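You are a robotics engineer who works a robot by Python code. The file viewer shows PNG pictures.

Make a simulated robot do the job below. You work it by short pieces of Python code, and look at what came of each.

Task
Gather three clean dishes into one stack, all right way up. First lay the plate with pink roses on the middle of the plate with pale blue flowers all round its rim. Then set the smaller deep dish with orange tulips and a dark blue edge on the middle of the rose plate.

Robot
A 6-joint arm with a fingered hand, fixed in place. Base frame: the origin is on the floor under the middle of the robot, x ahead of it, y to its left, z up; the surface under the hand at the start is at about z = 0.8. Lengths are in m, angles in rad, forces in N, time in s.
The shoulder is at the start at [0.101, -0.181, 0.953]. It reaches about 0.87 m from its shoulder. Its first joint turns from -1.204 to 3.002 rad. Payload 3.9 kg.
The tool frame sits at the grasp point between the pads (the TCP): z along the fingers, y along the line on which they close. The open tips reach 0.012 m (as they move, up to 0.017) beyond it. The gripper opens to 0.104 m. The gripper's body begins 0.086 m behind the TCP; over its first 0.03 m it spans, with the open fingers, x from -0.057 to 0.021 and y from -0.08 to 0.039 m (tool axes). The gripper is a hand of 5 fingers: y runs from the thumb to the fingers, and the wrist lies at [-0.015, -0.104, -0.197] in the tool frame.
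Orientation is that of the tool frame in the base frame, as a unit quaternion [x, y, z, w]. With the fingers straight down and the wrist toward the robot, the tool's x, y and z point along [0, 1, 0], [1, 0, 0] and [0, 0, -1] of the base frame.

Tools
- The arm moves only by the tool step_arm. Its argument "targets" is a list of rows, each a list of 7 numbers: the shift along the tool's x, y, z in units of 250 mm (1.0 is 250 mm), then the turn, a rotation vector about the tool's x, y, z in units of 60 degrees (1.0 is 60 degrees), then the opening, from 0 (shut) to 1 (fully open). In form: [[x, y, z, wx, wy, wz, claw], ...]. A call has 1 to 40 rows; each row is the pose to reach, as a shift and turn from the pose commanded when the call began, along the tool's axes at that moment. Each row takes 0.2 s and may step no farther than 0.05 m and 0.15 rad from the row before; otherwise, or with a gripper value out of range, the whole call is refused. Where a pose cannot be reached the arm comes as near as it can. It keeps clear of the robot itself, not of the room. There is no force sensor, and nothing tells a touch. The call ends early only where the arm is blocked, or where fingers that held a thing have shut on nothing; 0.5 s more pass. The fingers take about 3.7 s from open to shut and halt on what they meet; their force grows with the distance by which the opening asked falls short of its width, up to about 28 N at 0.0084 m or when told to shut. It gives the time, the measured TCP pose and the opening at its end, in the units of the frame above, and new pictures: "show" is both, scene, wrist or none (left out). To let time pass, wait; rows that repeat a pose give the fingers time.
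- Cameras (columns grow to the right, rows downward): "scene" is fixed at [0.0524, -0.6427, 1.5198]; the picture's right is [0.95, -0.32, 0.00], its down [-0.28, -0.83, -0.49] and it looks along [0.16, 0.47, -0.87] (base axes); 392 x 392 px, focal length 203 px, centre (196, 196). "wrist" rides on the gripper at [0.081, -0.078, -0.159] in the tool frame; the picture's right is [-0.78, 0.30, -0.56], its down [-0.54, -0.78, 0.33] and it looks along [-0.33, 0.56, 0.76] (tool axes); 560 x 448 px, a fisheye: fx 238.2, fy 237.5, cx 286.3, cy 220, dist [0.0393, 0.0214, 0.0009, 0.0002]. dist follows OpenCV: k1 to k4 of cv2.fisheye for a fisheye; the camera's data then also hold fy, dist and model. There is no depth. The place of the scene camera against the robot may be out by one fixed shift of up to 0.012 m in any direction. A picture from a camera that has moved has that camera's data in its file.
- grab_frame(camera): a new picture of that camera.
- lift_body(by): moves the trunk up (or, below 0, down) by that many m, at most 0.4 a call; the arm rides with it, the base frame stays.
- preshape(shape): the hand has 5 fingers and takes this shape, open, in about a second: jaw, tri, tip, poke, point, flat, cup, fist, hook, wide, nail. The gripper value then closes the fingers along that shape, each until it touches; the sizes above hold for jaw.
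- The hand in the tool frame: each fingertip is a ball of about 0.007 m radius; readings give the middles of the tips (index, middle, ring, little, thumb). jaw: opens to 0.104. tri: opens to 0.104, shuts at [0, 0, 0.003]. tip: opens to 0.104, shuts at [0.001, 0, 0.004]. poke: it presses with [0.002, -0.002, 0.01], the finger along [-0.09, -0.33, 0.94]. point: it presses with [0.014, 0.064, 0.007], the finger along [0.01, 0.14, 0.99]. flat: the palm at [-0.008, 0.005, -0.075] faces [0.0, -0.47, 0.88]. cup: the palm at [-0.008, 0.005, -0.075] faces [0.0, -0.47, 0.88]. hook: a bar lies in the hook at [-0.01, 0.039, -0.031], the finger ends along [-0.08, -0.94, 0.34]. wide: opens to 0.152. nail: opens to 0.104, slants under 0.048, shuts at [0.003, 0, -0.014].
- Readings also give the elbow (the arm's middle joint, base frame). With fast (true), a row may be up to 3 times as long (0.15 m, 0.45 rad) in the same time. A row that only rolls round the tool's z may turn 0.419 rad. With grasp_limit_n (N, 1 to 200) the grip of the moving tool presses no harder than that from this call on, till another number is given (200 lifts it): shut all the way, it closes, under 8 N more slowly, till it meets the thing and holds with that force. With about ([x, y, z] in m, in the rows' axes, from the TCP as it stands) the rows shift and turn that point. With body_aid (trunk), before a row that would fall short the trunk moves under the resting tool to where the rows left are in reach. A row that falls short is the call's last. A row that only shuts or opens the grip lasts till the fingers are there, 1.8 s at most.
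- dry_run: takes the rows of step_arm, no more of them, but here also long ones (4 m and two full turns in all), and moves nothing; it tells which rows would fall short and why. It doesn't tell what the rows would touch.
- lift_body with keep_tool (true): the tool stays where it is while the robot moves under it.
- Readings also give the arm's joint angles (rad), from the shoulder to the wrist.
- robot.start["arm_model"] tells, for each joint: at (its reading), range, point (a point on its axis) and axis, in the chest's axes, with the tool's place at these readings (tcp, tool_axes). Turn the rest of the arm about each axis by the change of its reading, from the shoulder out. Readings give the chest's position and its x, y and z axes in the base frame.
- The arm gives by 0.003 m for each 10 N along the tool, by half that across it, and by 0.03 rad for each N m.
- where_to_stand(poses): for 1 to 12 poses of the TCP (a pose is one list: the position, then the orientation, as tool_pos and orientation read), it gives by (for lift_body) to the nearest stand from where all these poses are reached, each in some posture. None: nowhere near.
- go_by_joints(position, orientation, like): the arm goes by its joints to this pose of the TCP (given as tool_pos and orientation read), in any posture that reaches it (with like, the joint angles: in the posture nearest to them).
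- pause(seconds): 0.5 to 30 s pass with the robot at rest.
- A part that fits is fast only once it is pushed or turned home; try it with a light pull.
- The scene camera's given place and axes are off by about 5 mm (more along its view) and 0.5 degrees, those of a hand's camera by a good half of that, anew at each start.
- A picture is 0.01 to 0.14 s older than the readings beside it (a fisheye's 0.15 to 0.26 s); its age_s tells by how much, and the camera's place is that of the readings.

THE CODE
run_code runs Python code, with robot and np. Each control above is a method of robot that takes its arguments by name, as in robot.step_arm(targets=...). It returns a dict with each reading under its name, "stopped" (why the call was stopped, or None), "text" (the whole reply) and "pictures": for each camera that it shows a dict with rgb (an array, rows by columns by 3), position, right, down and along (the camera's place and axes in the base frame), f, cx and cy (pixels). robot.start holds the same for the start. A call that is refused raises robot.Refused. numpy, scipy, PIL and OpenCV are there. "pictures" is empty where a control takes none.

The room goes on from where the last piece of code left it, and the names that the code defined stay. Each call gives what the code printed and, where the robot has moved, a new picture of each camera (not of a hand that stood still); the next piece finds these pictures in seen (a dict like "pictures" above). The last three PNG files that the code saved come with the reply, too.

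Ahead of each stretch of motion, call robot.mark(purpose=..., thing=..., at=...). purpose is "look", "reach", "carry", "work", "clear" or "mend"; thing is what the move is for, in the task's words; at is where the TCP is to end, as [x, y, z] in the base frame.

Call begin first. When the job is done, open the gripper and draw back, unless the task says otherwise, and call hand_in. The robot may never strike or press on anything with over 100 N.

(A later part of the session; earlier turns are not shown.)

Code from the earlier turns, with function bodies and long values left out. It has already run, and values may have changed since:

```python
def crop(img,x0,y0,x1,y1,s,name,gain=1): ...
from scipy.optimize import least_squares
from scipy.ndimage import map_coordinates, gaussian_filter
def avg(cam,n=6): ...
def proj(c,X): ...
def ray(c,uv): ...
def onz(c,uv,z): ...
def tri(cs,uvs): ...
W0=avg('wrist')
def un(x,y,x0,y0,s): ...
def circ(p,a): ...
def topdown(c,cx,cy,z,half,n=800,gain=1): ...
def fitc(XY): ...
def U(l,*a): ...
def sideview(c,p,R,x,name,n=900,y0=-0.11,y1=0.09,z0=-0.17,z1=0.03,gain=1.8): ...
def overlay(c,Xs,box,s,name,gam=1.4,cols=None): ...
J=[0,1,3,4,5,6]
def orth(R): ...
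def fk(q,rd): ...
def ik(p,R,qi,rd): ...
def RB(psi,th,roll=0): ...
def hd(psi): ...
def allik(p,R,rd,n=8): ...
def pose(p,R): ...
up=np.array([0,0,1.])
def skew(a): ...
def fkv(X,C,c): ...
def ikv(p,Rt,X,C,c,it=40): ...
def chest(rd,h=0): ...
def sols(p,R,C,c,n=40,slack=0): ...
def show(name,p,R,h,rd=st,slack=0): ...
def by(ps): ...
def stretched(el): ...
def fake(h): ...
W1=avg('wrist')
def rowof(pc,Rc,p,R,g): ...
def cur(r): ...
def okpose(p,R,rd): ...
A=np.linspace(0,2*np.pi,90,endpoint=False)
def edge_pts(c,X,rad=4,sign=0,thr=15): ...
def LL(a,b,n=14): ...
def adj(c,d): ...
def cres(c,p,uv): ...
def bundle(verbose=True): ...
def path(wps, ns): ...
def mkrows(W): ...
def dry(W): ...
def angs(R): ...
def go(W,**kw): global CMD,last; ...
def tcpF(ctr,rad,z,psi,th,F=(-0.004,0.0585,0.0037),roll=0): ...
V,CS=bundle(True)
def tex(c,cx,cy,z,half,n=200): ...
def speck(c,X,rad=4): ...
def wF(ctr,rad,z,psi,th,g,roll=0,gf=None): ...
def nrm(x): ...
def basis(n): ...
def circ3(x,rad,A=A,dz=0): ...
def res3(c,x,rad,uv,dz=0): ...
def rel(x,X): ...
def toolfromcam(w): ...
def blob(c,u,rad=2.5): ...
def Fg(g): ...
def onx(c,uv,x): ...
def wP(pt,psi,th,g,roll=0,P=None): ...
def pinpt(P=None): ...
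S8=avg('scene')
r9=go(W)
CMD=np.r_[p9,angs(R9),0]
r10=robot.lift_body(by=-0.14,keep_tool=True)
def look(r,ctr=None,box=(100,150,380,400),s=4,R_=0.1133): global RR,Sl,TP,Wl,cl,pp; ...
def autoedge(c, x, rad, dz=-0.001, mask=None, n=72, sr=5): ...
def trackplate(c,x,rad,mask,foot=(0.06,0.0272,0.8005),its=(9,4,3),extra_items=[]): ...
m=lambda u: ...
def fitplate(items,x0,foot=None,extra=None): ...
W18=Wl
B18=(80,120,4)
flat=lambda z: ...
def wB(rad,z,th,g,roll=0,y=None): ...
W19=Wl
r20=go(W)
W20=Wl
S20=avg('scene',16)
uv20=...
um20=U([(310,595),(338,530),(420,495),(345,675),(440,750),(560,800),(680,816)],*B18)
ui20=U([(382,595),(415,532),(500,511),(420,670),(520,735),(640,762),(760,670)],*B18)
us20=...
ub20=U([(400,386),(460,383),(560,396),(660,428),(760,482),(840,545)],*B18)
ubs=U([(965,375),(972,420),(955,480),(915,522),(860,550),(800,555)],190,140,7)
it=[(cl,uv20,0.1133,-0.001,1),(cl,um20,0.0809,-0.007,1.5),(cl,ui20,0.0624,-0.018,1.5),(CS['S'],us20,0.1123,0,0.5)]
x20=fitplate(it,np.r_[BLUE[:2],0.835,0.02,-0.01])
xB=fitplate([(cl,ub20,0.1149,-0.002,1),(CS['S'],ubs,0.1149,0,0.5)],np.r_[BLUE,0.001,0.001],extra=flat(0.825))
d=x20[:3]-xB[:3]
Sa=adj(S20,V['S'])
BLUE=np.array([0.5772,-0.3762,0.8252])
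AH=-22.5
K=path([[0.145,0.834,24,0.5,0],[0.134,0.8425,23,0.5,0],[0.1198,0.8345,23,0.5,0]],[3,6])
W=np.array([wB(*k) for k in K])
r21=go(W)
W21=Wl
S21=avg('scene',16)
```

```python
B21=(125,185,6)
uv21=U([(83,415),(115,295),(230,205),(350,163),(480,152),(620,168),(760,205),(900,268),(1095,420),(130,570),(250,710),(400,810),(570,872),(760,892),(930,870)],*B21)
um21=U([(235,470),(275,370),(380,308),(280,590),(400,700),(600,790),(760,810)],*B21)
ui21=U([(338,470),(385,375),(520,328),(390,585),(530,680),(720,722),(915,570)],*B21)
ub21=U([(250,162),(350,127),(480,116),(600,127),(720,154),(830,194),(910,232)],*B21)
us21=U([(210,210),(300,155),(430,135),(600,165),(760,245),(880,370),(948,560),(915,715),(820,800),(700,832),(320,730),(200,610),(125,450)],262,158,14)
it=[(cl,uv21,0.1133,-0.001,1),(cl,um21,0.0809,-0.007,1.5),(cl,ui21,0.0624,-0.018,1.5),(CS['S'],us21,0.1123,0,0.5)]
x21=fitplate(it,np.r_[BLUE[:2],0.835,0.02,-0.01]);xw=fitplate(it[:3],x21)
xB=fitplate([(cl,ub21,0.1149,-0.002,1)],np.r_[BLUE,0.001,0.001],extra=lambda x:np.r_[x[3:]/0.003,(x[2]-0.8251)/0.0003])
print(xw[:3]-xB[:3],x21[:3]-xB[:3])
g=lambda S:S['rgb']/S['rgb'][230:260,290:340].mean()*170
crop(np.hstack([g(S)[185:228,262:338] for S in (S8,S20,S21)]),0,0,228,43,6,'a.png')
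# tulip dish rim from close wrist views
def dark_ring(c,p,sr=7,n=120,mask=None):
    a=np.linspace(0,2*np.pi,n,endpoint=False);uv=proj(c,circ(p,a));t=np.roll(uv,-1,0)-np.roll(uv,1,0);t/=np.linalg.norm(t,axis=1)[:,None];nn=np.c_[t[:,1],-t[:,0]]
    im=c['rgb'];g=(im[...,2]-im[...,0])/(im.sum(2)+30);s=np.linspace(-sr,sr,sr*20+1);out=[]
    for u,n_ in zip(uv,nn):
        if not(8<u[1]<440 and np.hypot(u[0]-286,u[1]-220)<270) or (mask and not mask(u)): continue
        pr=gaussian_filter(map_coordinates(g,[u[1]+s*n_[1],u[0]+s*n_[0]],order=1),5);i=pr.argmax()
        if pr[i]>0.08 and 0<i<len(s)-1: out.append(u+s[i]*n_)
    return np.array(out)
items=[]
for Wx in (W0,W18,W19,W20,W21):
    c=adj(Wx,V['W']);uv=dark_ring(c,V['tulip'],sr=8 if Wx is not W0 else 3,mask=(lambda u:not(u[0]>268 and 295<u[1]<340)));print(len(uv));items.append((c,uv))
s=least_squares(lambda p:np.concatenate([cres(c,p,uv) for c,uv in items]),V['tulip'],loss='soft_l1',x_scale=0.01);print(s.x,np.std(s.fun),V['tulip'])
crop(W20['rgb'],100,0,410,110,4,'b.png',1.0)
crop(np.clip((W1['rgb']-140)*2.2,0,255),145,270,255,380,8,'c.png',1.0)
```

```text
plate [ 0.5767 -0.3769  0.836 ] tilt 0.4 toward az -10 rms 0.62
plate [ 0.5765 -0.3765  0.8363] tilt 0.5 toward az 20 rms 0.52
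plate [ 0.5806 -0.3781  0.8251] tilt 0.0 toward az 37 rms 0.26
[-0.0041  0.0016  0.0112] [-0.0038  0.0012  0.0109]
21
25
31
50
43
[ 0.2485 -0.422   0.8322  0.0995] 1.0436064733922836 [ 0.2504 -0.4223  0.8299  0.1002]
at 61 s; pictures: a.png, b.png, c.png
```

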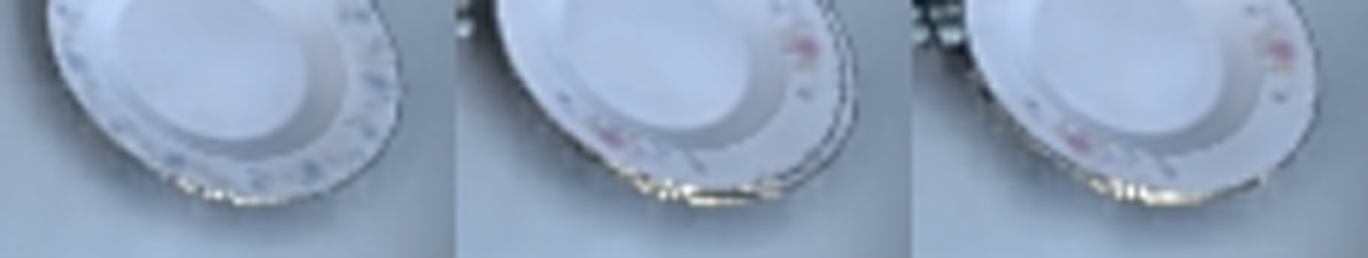

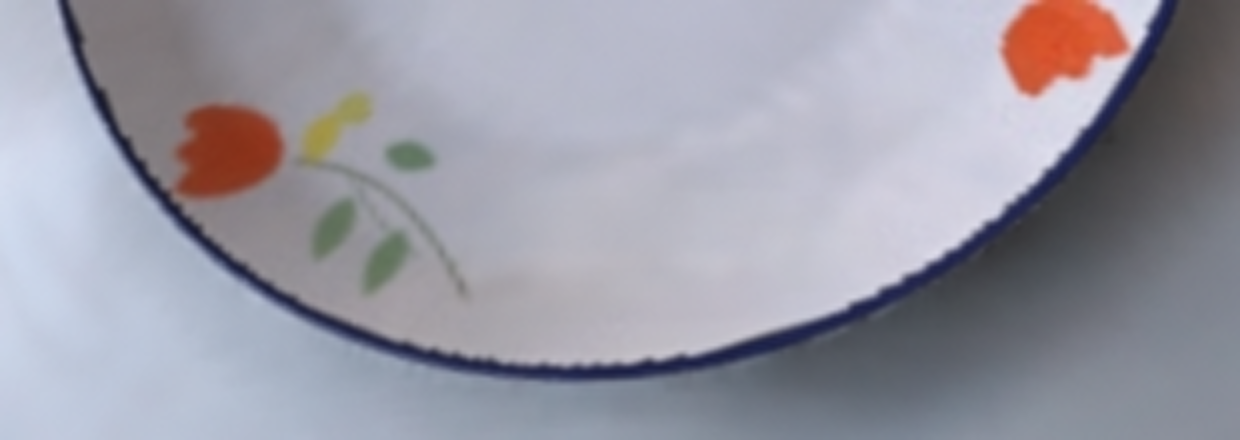

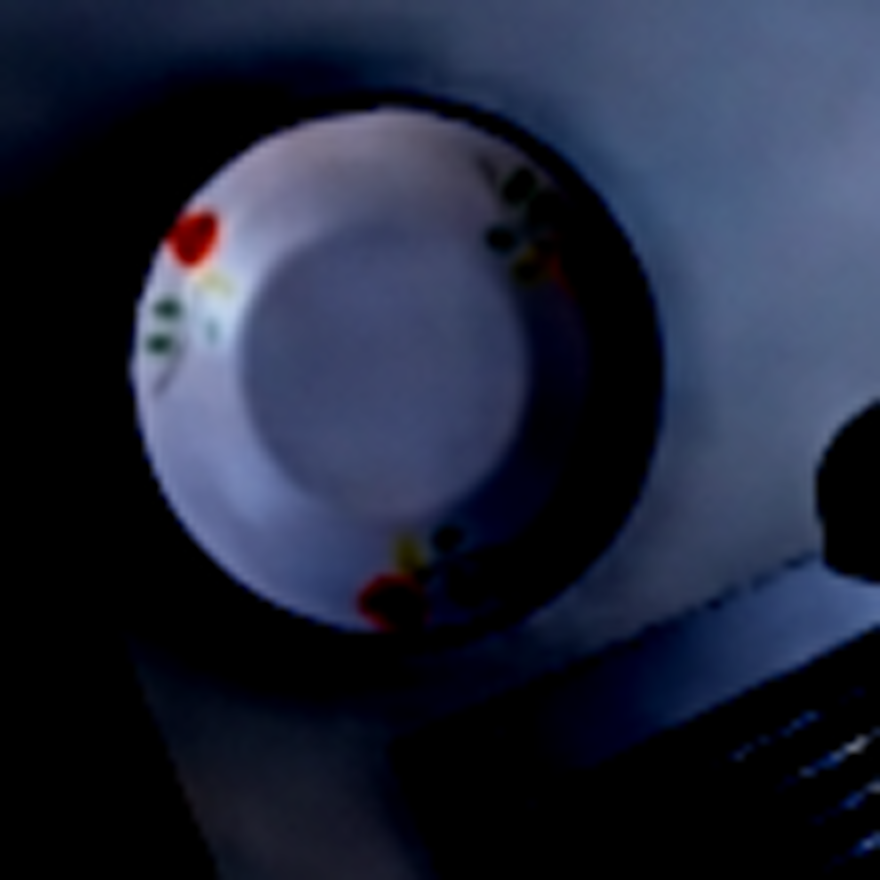

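```python
TUL=np.array([0.249,-0.422,0.832]);STK=np.array([0.5772,-0.3768,0.8355])
for h in (0.02,0.045):
  print('h',h)
  for az,psi,rad,z,th,g,ro in [(-33,-46,0.125,0.825,38,.42,0),(-33,-46,0.085,0.8105,38,.42,0),(-40,-40,0.125,0.825,38,.42,0),(-40,-40,0.085,0.8105,38,.42,0),(-33,-32,0.077,0.82,34,.42,8),(-33,-33,0.07,0.832,27,0.05,0),(-33,-33,0.07,0.87,12,0.05,0)]:
    w=wF(TUL-rad*hd(az),0,z,psi,th,g,ro)
    C,c=chest(r9,h)
    for x in sols(w[:3],RB(*w[3:6]),C,c,slack=0.1):
        if abs(x[3])<1.5 and x[4]<0: print((az,psi,rad,th),x.round(2),fkv(x[None],C,c)[2][0][[2,4]].round(2).tolist(),by([pose(w[:3],RB(*w[3:6]))]) if h>0.03 else '')
```

```text
h 0.02
(-33, -46, 0.125, 38) [-0.89  0.4   2.36  0.01 -1.32 -2.01] [[-0.21, -0.31, 1.11], [0.1, -0.29, 1.05]] 
(-33, -46, 0.085, 38) [-0.78  0.49  2.26  0.1  -1.31 -1.98] [[-0.17, -0.34, 1.1], [0.13, -0.31, 1.04]] 
(-40, -40, 0.125, 38) [-0.86  0.33  2.37  0.   -1.32 -2.17] [[-0.21, -0.29, 1.1], [0.1, -0.28, 1.05]] 
(-40, -40, 0.085, 38) [-0.77  0.47  2.27  0.1  -1.3  -2.1 ] [[-0.17, -0.33, 1.09], [0.13, -0.31, 1.04]] 
(-33, -32, 0.077, 34) [-1.07  0.86  2.26  0.1  -0.83 -1.78] [[-0.16, -0.43, 1.2], [0.1, -0.35, 1.04]] 
(-33, -33, 0.07, 27) [-0.9   0.43  2.23 -0.13 -1.01 -2.13] [[-0.21, -0.32, 1.12], [0.09, -0.31, 1.03]] 
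(-33, -33, 0.07, 12) [-1.    0.33  2.19 -0.55 -0.76 -1.92] [[-0.24, -0.29, 1.13], [0.05, -0.28, 1.02]] 
h 0.045
(-33, -46, 0.125, 38) [-0.85  0.34  2.28 -0.01 -1.26 -2.07] [[-0.2, -0.29, 1.12], [0.1, -0.29, 1.05]] 0.1
(-33, -46, 0.085, 38) [-0.74  0.42  2.18  0.07 -1.27 -2.05] [[-0.17, -0.31, 1.11], [0.13, -0.31, 1.04]] 0.1
(-40, -40, 0.125, 38) [-0.83  0.28  2.28 -0.02 -1.26 -2.21] [[-0.2, -0.27, 1.11], [0.1, -0.28, 1.05]] 0.1
(-40, -40, 0.085, 38) [-0.74  0.4   2.18  0.08 -1.25 -2.16] [[-0.17, -0.31, 1.1], [0.13, -0.31, 1.04]] 0.1
(-33, -32, 0.077, 34) [-0.96  0.69  2.19  0.15 -0.85 -2.  ] [[-0.18, -0.39, 1.18], [0.1, -0.35, 1.04]] None
(-33, -33, 0.07, 27) [-0.86  0.37  2.14 -0.14 -0.95 -2.18] [[-0.2, -0.3, 1.13], [0.09, -0.31, 1.03]] 0.1
(-33, -33, 0.07, 12) [-0.96  0.29  2.1  -0.57 -0.7  -1.92] [[-0.23, -0.27, 1.14], [0.05, -0.28, 1.02]] 0.1
at 61 s; pictures: scene, wrist
```

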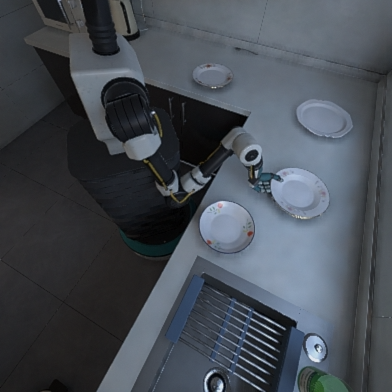

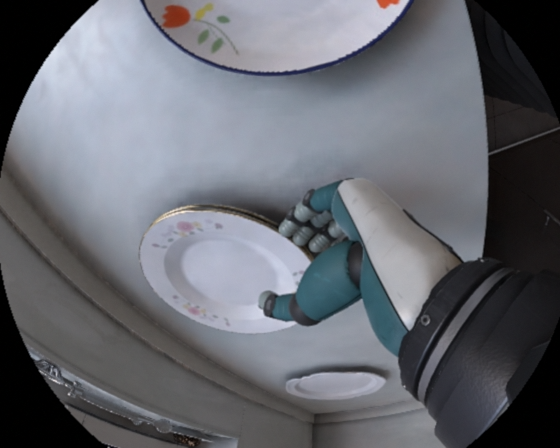

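```python
w=CMD.copy();w[:3]+=-0.045*hd(-24)+0.004*up;w[3]=-23;w[4]=23
W=path([CMD,w],[5])
robot.mark(purpose='clear',thing='plate with pink roses',at=[float(v) for v in w[:3]])
r22=go(W)
AZ=-42;PS=-55
robot.mark(purpose='reach',thing='deep dish with orange tulips',at=[float(v) for v in wF(TUL-0.085*hd(AZ),0,0.8105,PS,38,0.42)[:3]])
r22=robot.lift_body(by=0.18,keep_tool=True);last=r22;print(r22['text'])
p22,R22=cur(r22);print(p22-CMD[:3],angs(R22))
look(r22,box=(80,0,440,380),s=3);W22=Wl;S22=Sl
print(robot.dry_run(targets=[[0,0,0,0,0,0,0.5]])['text'])
print(np.array(r22['fingertips'])@RB(*CMD[3:6]).T+CMD[:3])
wa=wF([0.30,-0.272,0],0,0.845,-35,31,0.45)
wb=wF([0.19,-0.292,0],0,0.842,-48,37,0.42)
wc=wF(TUL-0.124*hd(AZ),0,0.822,PS,39,0.42)
W=path([CMD,wa,wb,wc],[6,5,5]);dry(W)
for w in W: 
    tp=np.array(r10['fingertips'])@RB(*w[3:6]).T+w[:3];print(w[:5],np.hypot(*(tp[:,:2]-TUL[:2]).T).round(3),tp[[0,4],2])
```

```text
t: 62.3
tool_pos: [0.433, -0.3178, 0.8712]
orientation: [-0.461, 0.694, -0.46, 0.306]
width: 0.052
shape: jaw
fingertips: [[0.006, 0.0332, 0.0041], [-0.0109, 0.0331, 0.0035], [-0.0267, 0.0336, -0.0005], [-0.0435, 0.0348, -0.0121], [0.0, -0.0348, 0.0029]]
joint angles: [0.169, 0.035, 0.0, 2.325, -0.175, -1.904, -2.838]
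elbow: [0.0895, -0.1948, 0.8358]
joints allow a turn about the tool's z of: [0.873, 0.0]
trunk travel left (down, up): [-0.267, 0.191]
chest position: [-0.0033, -0.0021, 1.1634]
chest axes: [[0.9954, 0.0002, -0.0954], [0.0, 1.0, 0.002], [0.0954, -0.002, 0.9954]]
stopped None meas-cmd [-0.0006 -0.0006  0.0009] [-22.79  22.9    0.03]
tips [[ 0.4223 -0.3198  0.839 ]
 [ 0.4283 -0.304   0.8394]
 [ 0.4309 -0.2879  0.8405]
 [ 0.4271 -0.2681  0.8439]
 [ 0.4479 -0.3241  0.9021]]
t: 65.6
tool_pos: [0.4329, -0.3166, 0.8696]
orientation: [-0.46, 0.695, -0.461, 0.304]
width: 0.052
shape: jaw
fingertips: [[0.006, 0.0332, 0.0041], [-0.0109, 0.0331, 0.0035], [-0.0267, 0.0336, -0.0005], [-0.0435, 0.0348, -0.0121], [0.0, -0.0348, 0.0029]]
joint angles: [-0.099, 0.016, 0.0, 1.833, -0.195, -1.25, -2.723]
elbow: [0.0052, -0.1873, 1.0126]
trunk travel left (down, up): [-0.447, 0.011]
chest position: [-0.0303, -0.0024, 1.3424]
chest axes: [[1.0, 0.0, -0.0005], [0.0, 1.0, 0.0021], [0.0005, -0.0021, 1.0]]
[-0.0007  0.0006 -0.0007] [-23.0604  22.9457  -0.0894]
every row is in reach
fingertips at the last pose, as now bent (base frame): [[0.423, -0.319, 0.838], [0.43, -0.304, 0.838], [0.432, -0.287, 0.839], [0.428, -0.268, 0.843], [0.449, -0.323, 0.9]]
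[[ 0.4228 -0.3191  0.8382]
 [ 0.429  -0.3033  0.8385]
 [ 0.4316 -0.2873  0.8396]
 [ 0.4279 -0.2675  0.843 ]
 [ 0.4486 -0.3235  0.9012]]
would fall short: row 1, 2, 3, 4, 5, 6, 7, 8, 9, 10, 11, 12, 13, 14, 15 (row 1: the arm would meet the robot's body; short by 0.004 m and 0.0 rad; another posture of the arm reaches the last pose; with body_aid the robot looks for a place from which the rows are in reach)
fingertips at the last pose, as now bent (base frame): [[0.148, -0.344, 0.818], [0.162, -0.334, 0.818], [0.173, -0.321, 0.82], [0.18, -0.304, 0.826], [0.176, -0.374, 0.871]]
[  0.4273  -0.3146   0.8705 -23.5736  23.4174] [0.199 0.213 0.226 0.233 0.217] [0.8436 0.8968]
[  0.4107  -0.3082   0.871  -25.1023  24.5136] [0.188 0.203 0.217 0.227 0.206] [0.8443 0.897 ]
[  0.387   -0.2998   0.8717 -27.2976  26.0541] [0.175 0.192 0.207 0.219 0.191] [0.8452 0.8973]
[  0.3597  -0.2915   0.8723 -29.8713  27.8049] [0.164 0.181 0.197 0.211 0.175] [0.8461 0.8974]
[  0.3323  -0.285    0.8728 -32.5348  29.5316] [0.155 0.172 0.189 0.205 0.161] [0.8469 0.8974]
[  0.308   -0.2825   0.873  -35.      31.    ] [0.148 0.165 0.182 0.199 0.149] [0.8474 0.8972]
[  0.2842  -0.2838   0.8727 -37.5135  32.3351] [0.142 0.158 0.174 0.193 0.137] [0.8473 0.8964]
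[  0.2583  -0.2875   0.8719 -40.3367  33.732 ] [0.138 0.152 0.167 0.185 0.125] [0.8468 0.8951]
[  0.233   -0.2928   0.8706 -43.2031  35.0614] [0.137 0.148 0.161 0.179 0.116] [0.8458 0.8934]
[  0.2115  -0.299    0.8691 -45.8464  36.1938] [0.138 0.147 0.157 0.175 0.111] [0.8446 0.8915]
[  0.1967  -0.3054   0.8673 -48.      37.    ] [0.14  0.146 0.154 0.171 0.109] [0.843  0.8895]
[  0.1864  -0.3144   0.864  -49.8928  37.592 ] [0.138 0.142 0.148 0.164 0.105] [0.8399 0.886 ]
[  0.1771  -0.327    0.8588 -51.7744  38.136 ] [0.134 0.136 0.14  0.155 0.099] [0.8348 0.8806]
[  0.1694  -0.3398   0.8532 -53.4096  38.584 ] [0.13  0.129 0.132 0.145 0.094] [0.8293 0.8748]
[  0.1643  -0.3498   0.8487 -54.5632  38.888 ] [0.127 0.125 0.126 0.138 0.091] [0.8248 0.8702]
[  0.1624  -0.3539   0.8468 -55.      39.    ] [0.126 0.123 0.124 0.135 0.09 ] [0.823  0.8683]
at 66 s; pictures: scene, wrist, a.png, b.png
```

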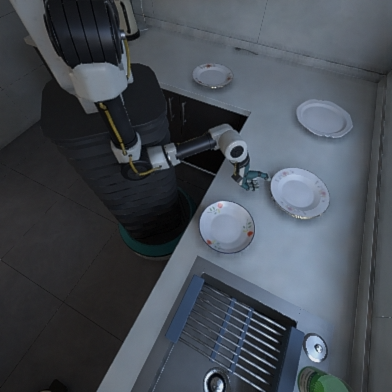

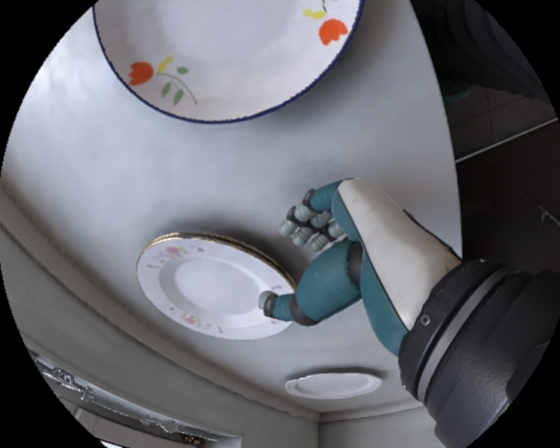

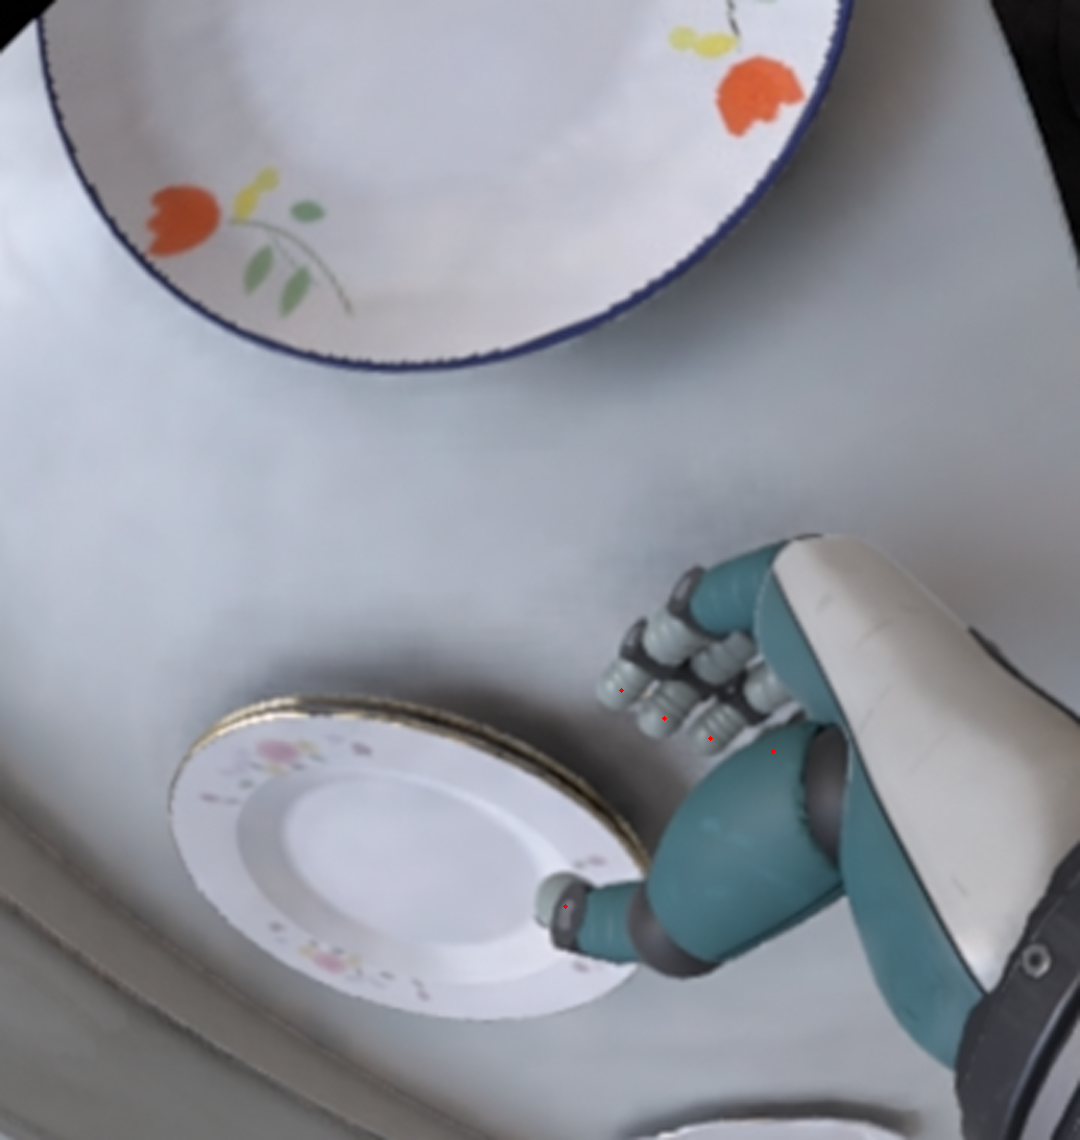

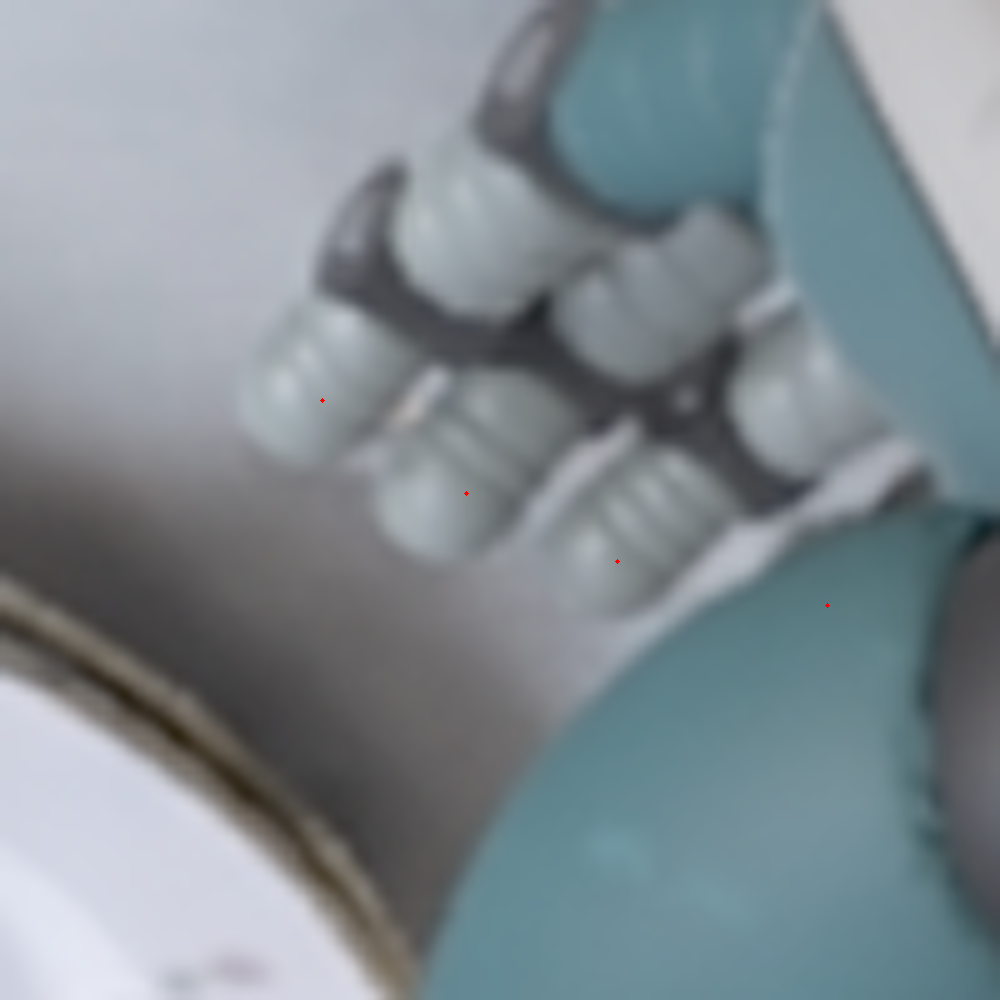

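```python
wa=wF([0.36,-0.328,0],0,0.862,-28,29,0.46)
wb=wF([0.20,-0.335,0],0,0.864,-46,37,0.42)
wb2=wF([0.155,-0.335,0],0,0.855,-53,39,0.42)
wc=wF(TUL-0.124*hd(AZ),0,0.822,PS,39,0.42)
W=path([CMD,wa,wb,wb2,wc],[4,6,3,4]);dry(W)
C,c=chest(r22);x=np.array(r22['joint angles'])[J][None]
for w in W: 
    x,e=ikv(w[:3],RB(*w[3:6]),x,C,c)
    tp=np.array(r10['fingertips'])@RB(*w[3:6]).T+w[:3];print(w[:3],x[0].round(2),np.hypot(*(tp[:,:2]-TUL[:2]).T).round(3),tp[[0],2])
```

```text
every row is in reach
fingertips at the last pose, as now bent (base frame): [[0.148, -0.344, 0.818], [0.162, -0.334, 0.818], [0.173, -0.321, 0.82], [0.18, -0.304, 0.826], [0.176, -0.374, 0.871]]
[ 0.4272 -0.3198  0.8735] [-0.1   0.03  1.85 -0.17 -1.28 -2.71] [0.196 0.21  0.222 0.23  0.214] [0.8467]
[ 0.4111 -0.3257  0.8806] [-0.13  0.06  1.91 -0.15 -1.35 -2.69] [0.179 0.193 0.206 0.214 0.198] [0.854]
[ 0.3899 -0.3324  0.8877] [-0.17  0.09  1.99 -0.12 -1.42 -2.66] [0.157 0.172 0.186 0.195 0.176] [0.8613]
[ 0.3685 -0.3371  0.8909] [-0.21  0.12  2.05 -0.09 -1.47 -2.62] [0.137 0.152 0.167 0.178 0.155] [0.8649]
[ 0.3453 -0.3397  0.8908] [-0.27  0.13  2.1  -0.08 -1.5  -2.57] [0.118 0.134 0.15  0.163 0.134] [0.8651]
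[ 0.3174 -0.3421  0.8907] [-0.33  0.15  2.16 -0.08 -1.53 -2.51] [0.098 0.116 0.132 0.147 0.109] [0.8653]
[ 0.2871 -0.3442  0.8905] [-0.41  0.16  2.22 -0.07 -1.55 -2.43] [0.084 0.101 0.117 0.135 0.085] [0.8654]
[ 0.257  -0.3459  0.8902] [-0.48  0.18  2.27 -0.07 -1.56 -2.35] [0.08  0.094 0.109 0.127 0.068] [0.8654]
[ 0.2295 -0.3472  0.8898] [-0.56  0.2   2.32 -0.06 -1.56 -2.27] [0.086 0.096 0.107 0.126 0.062] [0.8653]
[ 0.2072 -0.3482  0.8893] [-0.62  0.21  2.35 -0.05 -1.55 -2.2 ] [0.097 0.103 0.111 0.128 0.066] [0.865]
[ 0.1868 -0.3487  0.8876] [-0.68  0.22  2.37 -0.05 -1.54 -2.14] [0.111 0.112 0.117 0.132 0.076] [0.8635]
[ 0.1688 -0.3491  0.8841] [-0.73  0.23  2.39 -0.04 -1.52 -2.08] [0.124 0.123 0.125 0.138 0.088] [0.8603]
[ 0.161  -0.3496  0.8798] [-0.75  0.23  2.38 -0.05 -1.5  -2.05] [0.13  0.128 0.129 0.141 0.094] [0.856]
[ 0.1612 -0.3507  0.8721] [-0.74  0.22  2.35 -0.05 -1.49 -2.04] [0.129 0.127 0.127 0.139 0.093] [0.8483]
[ 0.1617 -0.3521  0.8611] [-0.73  0.22  2.31 -0.06 -1.46 -2.03] [0.128 0.125 0.126 0.137 0.092] [0.8373]
[ 0.1622 -0.3533  0.8511] [-0.73  0.21  2.28 -0.06 -1.43 -2.03] [0.127 0.124 0.124 0.136 0.091] [0.8273]
[ 0.1624 -0.3539  0.8468] [-0.72  0.21  2.26 -0.06 -1.42 -2.03] [0.126 0.123 0.124 0.135 0.09 ] [0.823]
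at 66 s; pictures: scene, wrist
```

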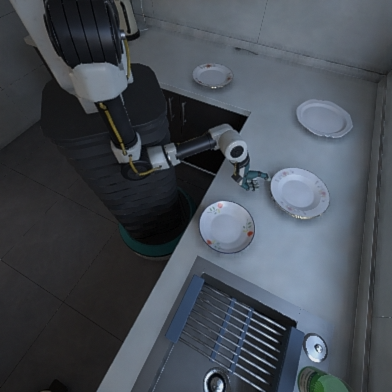

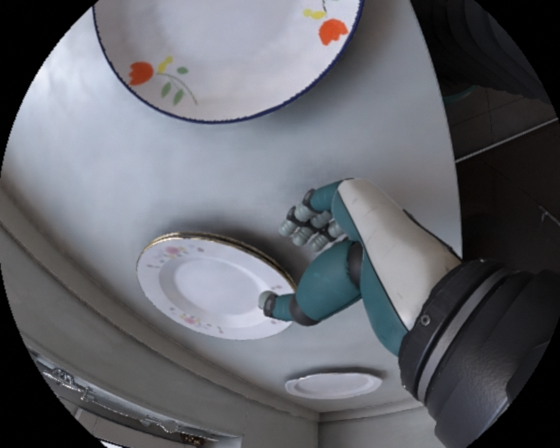

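```python
r23=go(W);look(r23,TUL,box=(80,120,400,420),R_=0.1);W23=Wl;S23=Sl
crop(Sl['rgb'],160,160,280,270,8,'c.png',1.3)
c=cl;uv=dark_ring(c,np.r_[TUL,0.0995],sr=9,mask=lambda u:not(298<u[0]<362 and 238<u[1]<324));print(len(uv),fitc(onz(c,uv,0.8315)))
```

```text
t: 69.5
tool_pos: [0.1615, -0.3544, 0.8469]
orientation: [-0.272, 0.861, -0.409, 0.132]
width: 0.0442
shape: jaw
fingertips: [[0.0057, 0.0287, 0.0041], [-0.0107, 0.029, 0.0038], [-0.0279, 0.0305, 0.0], [-0.0422, 0.0312, -0.012], [-0.0005, -0.0303, 0.0028]]
joint angles: [-0.731, 0.197, 0.0, 2.271, -0.072, -1.415, -2.037]
elbow: [-0.1842, -0.2464, 1.0836]
joints allow a turn about the tool's z of: [1.047, -0.349]
trunk travel left (down, up): [-0.447, 0.011]
chest position: [-0.032, -0.0029, 1.3429]
chest axes: [[1.0, 0.0, 0.0009], [0.0, 1.0, 0.0024], [-0.0009, -0.0024, 1.0]]
stopped None meas-cmd [-0.0009 -0.0005  0.0001] [-54.81  39.09   0.28]
tips [[ 0.1483 -0.3454  0.822 ]
 [ 0.1615 -0.3356  0.822 ]
 [ 0.1733 -0.3225  0.8234]
 [ 0.1793 -0.3063  0.8305]
 [ 0.1741 -0.3716  0.8687]]
39 [ 0.2514 -0.4203  0.1     0.0002]
at 69 s; pictures: scene, wrist, a.png, b.png, c.png
```

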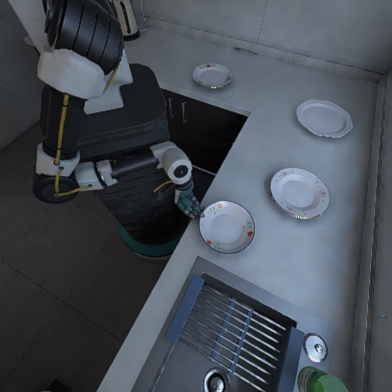

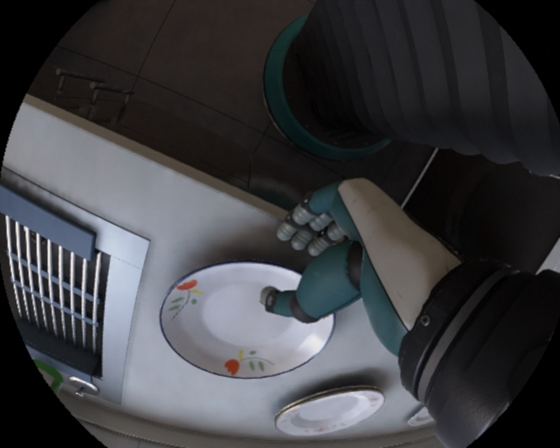

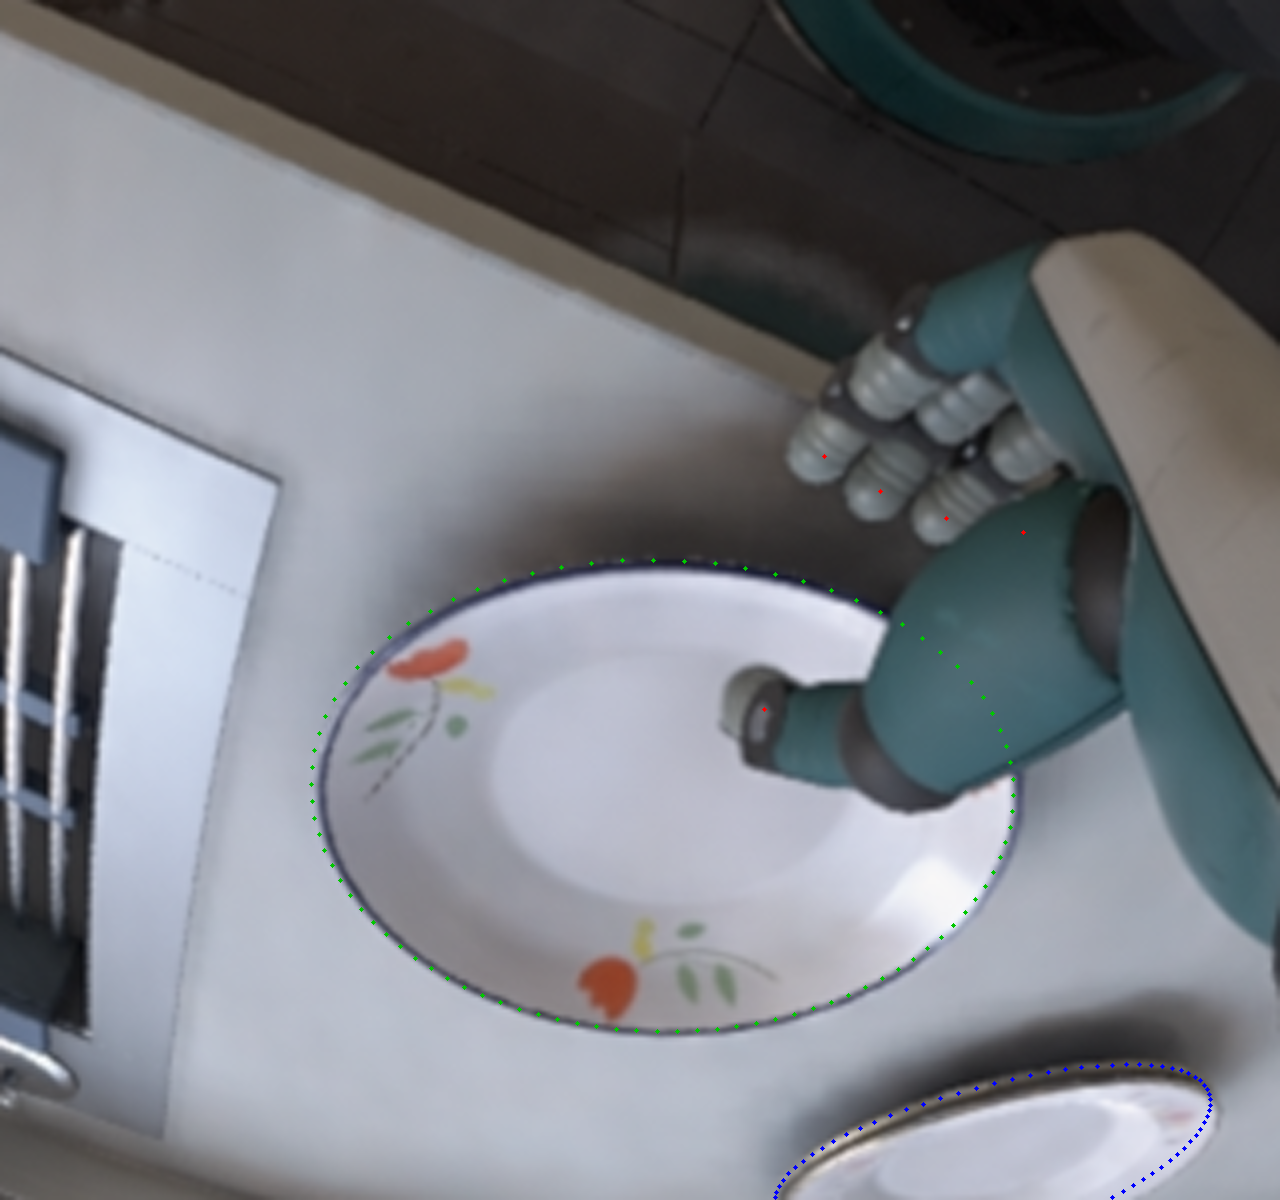

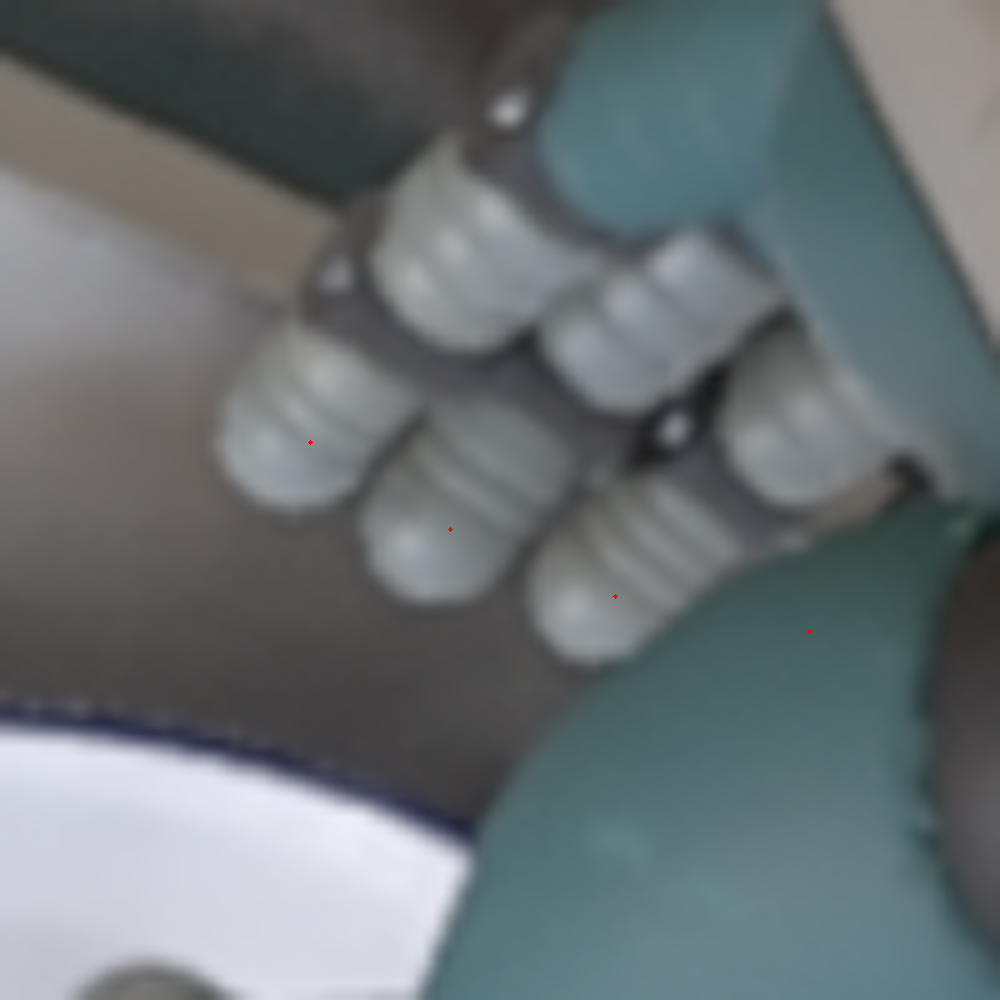

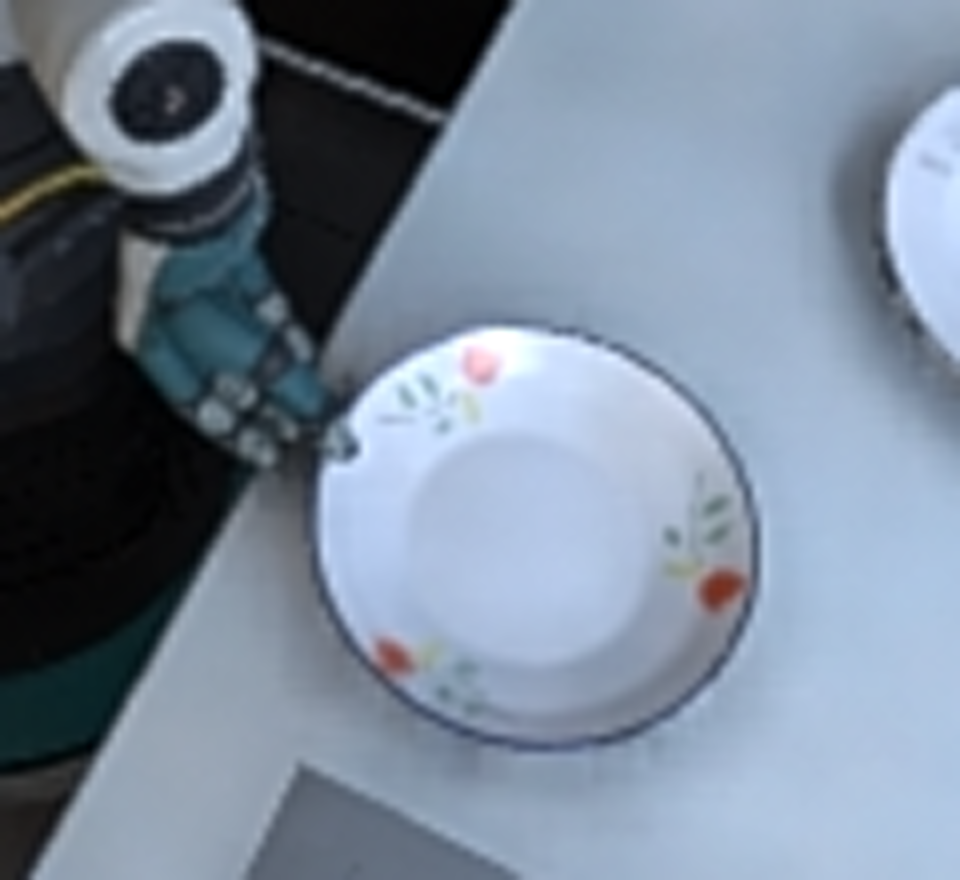

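```python
TUL=np.array([0.2508,-0.4208,0.832])
c22=adj(W22,V['W']);c23=adj(W23,V['W'])
for a,b in [((183,220),(608,987)),((246,203),(643,945)),((266,180),(646,927)),((308,212),(691,930)),((259,269),(687,984)),((296,291),(725,985)),((352,315),(778,979))]:
    X,e=tri([c22,c23],[un(*a,80,0,3),un(*b,80,120,4)]);print(np.hypot(*(X[:2]-TUL[:2])).round(4),X[2].round(4),e)
W=path([CMD,wF(TUL-0.104*hd(AZ),0,0.8138,PS,41,0.42),wF(TUL-0.0835*hd(AZ),0,0.811,PS,41,0.42)],[3,5])
dry(W)
r24=go(W);look(r24,TUL,box=(80,120,400,420),R_=0.1);W24=Wl;S24=Sl
def ring3(c,x,rad,sr,mask,n=120):
    a=np.linspace(0,2*np.pi,n,endpoint=False);uv=proj(c,circ3(x,rad,a));t=np.roll(uv,-1,0)-np.roll(uv,1,0);t/=np.linalg.norm(t,axis=1)[:,None];nn=np.c_[t[:,1],-t[:,0]]
    im=c['rgb'];g=(im[...,2]-np.maximum(im[...,0],im[...,1]))/(im.sum(2)+30);s=np.linspace(-sr,sr,sr*20+1);out=[]
    for u,n_ in zip(uv,nn):
        if mask and not mask(u): continue
        pr=gaussian_filter(map_coordinates(g,[u[1]+s*n_[1],u[0]+s*n_[0]],order=1),5);i=pr.argmax()
        if pr[i]>0.055 and 0<i<len(s)-1: out.append(u+s[i]*n_)
    return np.array(out)
def ringS(c,x,rad,sr,mask=None,n=60):
    a=np.linspace(0,2*np.pi,n,endpoint=False);uv=proj(c,circ3(x,rad,a));t=np.roll(uv,-1,0)-np.roll(uv,1,0);t/=np.linalg.norm(t,axis=1)[:,None];nn=np.c_[t[:,1],-t[:,0]]
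    g=c['rgb'][...,:2].mean(2);s=np.linspace(-sr,sr,sr*20+1);out=[]
    for u,n_ in zip(uv,nn):
        if mask and not mask(u): continue
        pr=gaussian_filter(map_coordinates(g,[u[1]+s*n_[1],u[0]+s*n_[0]],order=3),3);i=pr.argmin()
        if 0<i<len(s)-1 and min(pr[:i].max(),pr[i:].max())-pr[i]>10: out.append(u+s[i]*n_)
    return np.array(out)
def trackdish(x,foot=None,maskS=None):
    import io,contextlib
    Sa=adj(Sl,V['S'])
    for sr in (14,6,4):
        uv=ring3(cl,x,0.0997,sr,None);its=[(cl,uv,0.0997,0,0.7)]
        if sr<10:
            us=ringS(Sa,x,0.0997,3,maskS)
            if len(us): its.append((Sa,us,0.1005,0,0.7))
        with contextlib.redirect_stdout(io.StringIO()) as o: x=fitplate(its,x,foot=foot)
    print(len(uv),len(us),o.getvalue().strip());print(rel(x,TP)-[0.1005,0])
    overlay(cl,[circ3(x,0.0997),TP],(80,120,400,420),4,'a.png',1.2)
    return x
x24=trackdish(np.r_[TUL,0.001,0.001])
```

```text
0.0859 0.8234 [array([0.1, 0. ]), array([-0.1,  0. ])]
0.0731 0.8134 [array([1.3, 0.1]), array([-0.6,  0.4])]
0.0651 0.8112 [array([1.2, 0.1]), array([-0.6,  0.4])]
0.066 0.8113 [array([0.9, 0.1]), array([-0.5,  0.3])]
0.0837 0.8219 [array([0.5, 0. ]), array([-0.2,  0.2])]
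0.0844 0.8232 [array([0.5, 0.1]), array([-0.2,  0.1])]
0.0866 0.8238 [array([1.1, 0.1]), array([-0.5,  0.3])]
every row is in reach
fingertips at the last pose, as now bent (base frame): [[0.181, -0.371, 0.81], [0.195, -0.362, 0.81], [0.206, -0.349, 0.812], [0.213, -0.333, 0.819], [0.208, -0.399, 0.856]]
t: 72.3
tool_pos: [0.1953, -0.3818, 0.8336]
orientation: [-0.275, 0.868, -0.395, 0.125]
width: 0.0438
shape: jaw
fingertips: [[0.0057, 0.0287, 0.0041], [-0.0114, 0.028, 0.0043], [-0.0285, 0.028, -0.0002], [-0.0422, 0.0312, -0.012], [-0.0005, -0.0303, 0.0028]]
joint angles: [-0.623, 0.358, 0.0, 2.18, 0.093, -1.447, -1.969]
elbow: [-0.1447, -0.2957, 1.0738]
joints allow a turn about the tool's z of: [1.047, -0.698]
trunk travel left (down, up): [-0.447, 0.011]
chest position: [-0.0319, -0.0032, 1.3429]
chest axes: [[1.0, 0.0, 0.0008], [0.0, 1.0, 0.0026], [-0.0008, -0.0026, 1.0]]
stopped None meas-cmd [ 0.0005 -0.0013 -0.0017] [-54.85  41.07  -0.01]
tips [[ 0.1816 -0.3722  0.8093]
 [ 0.1959 -0.3629  0.8097]
 [ 0.2079 -0.3502  0.8126]
 [ 0.2128 -0.3333  0.8179]
 [ 0.2084 -0.3995  0.8546]]
64 52 plate [ 0.2552 -0.4252  0.8319] tilt 0.6 toward az 11 rms 0.61
[[-0.0102 -0.0225]
 [-0.0148 -0.0219]
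 [-0.012  -0.0188]
 [ 0.0006 -0.0134]
 [-0.0473  0.0231]]
at 72 s; pictures: scene, wrist, b.png, a.png
```

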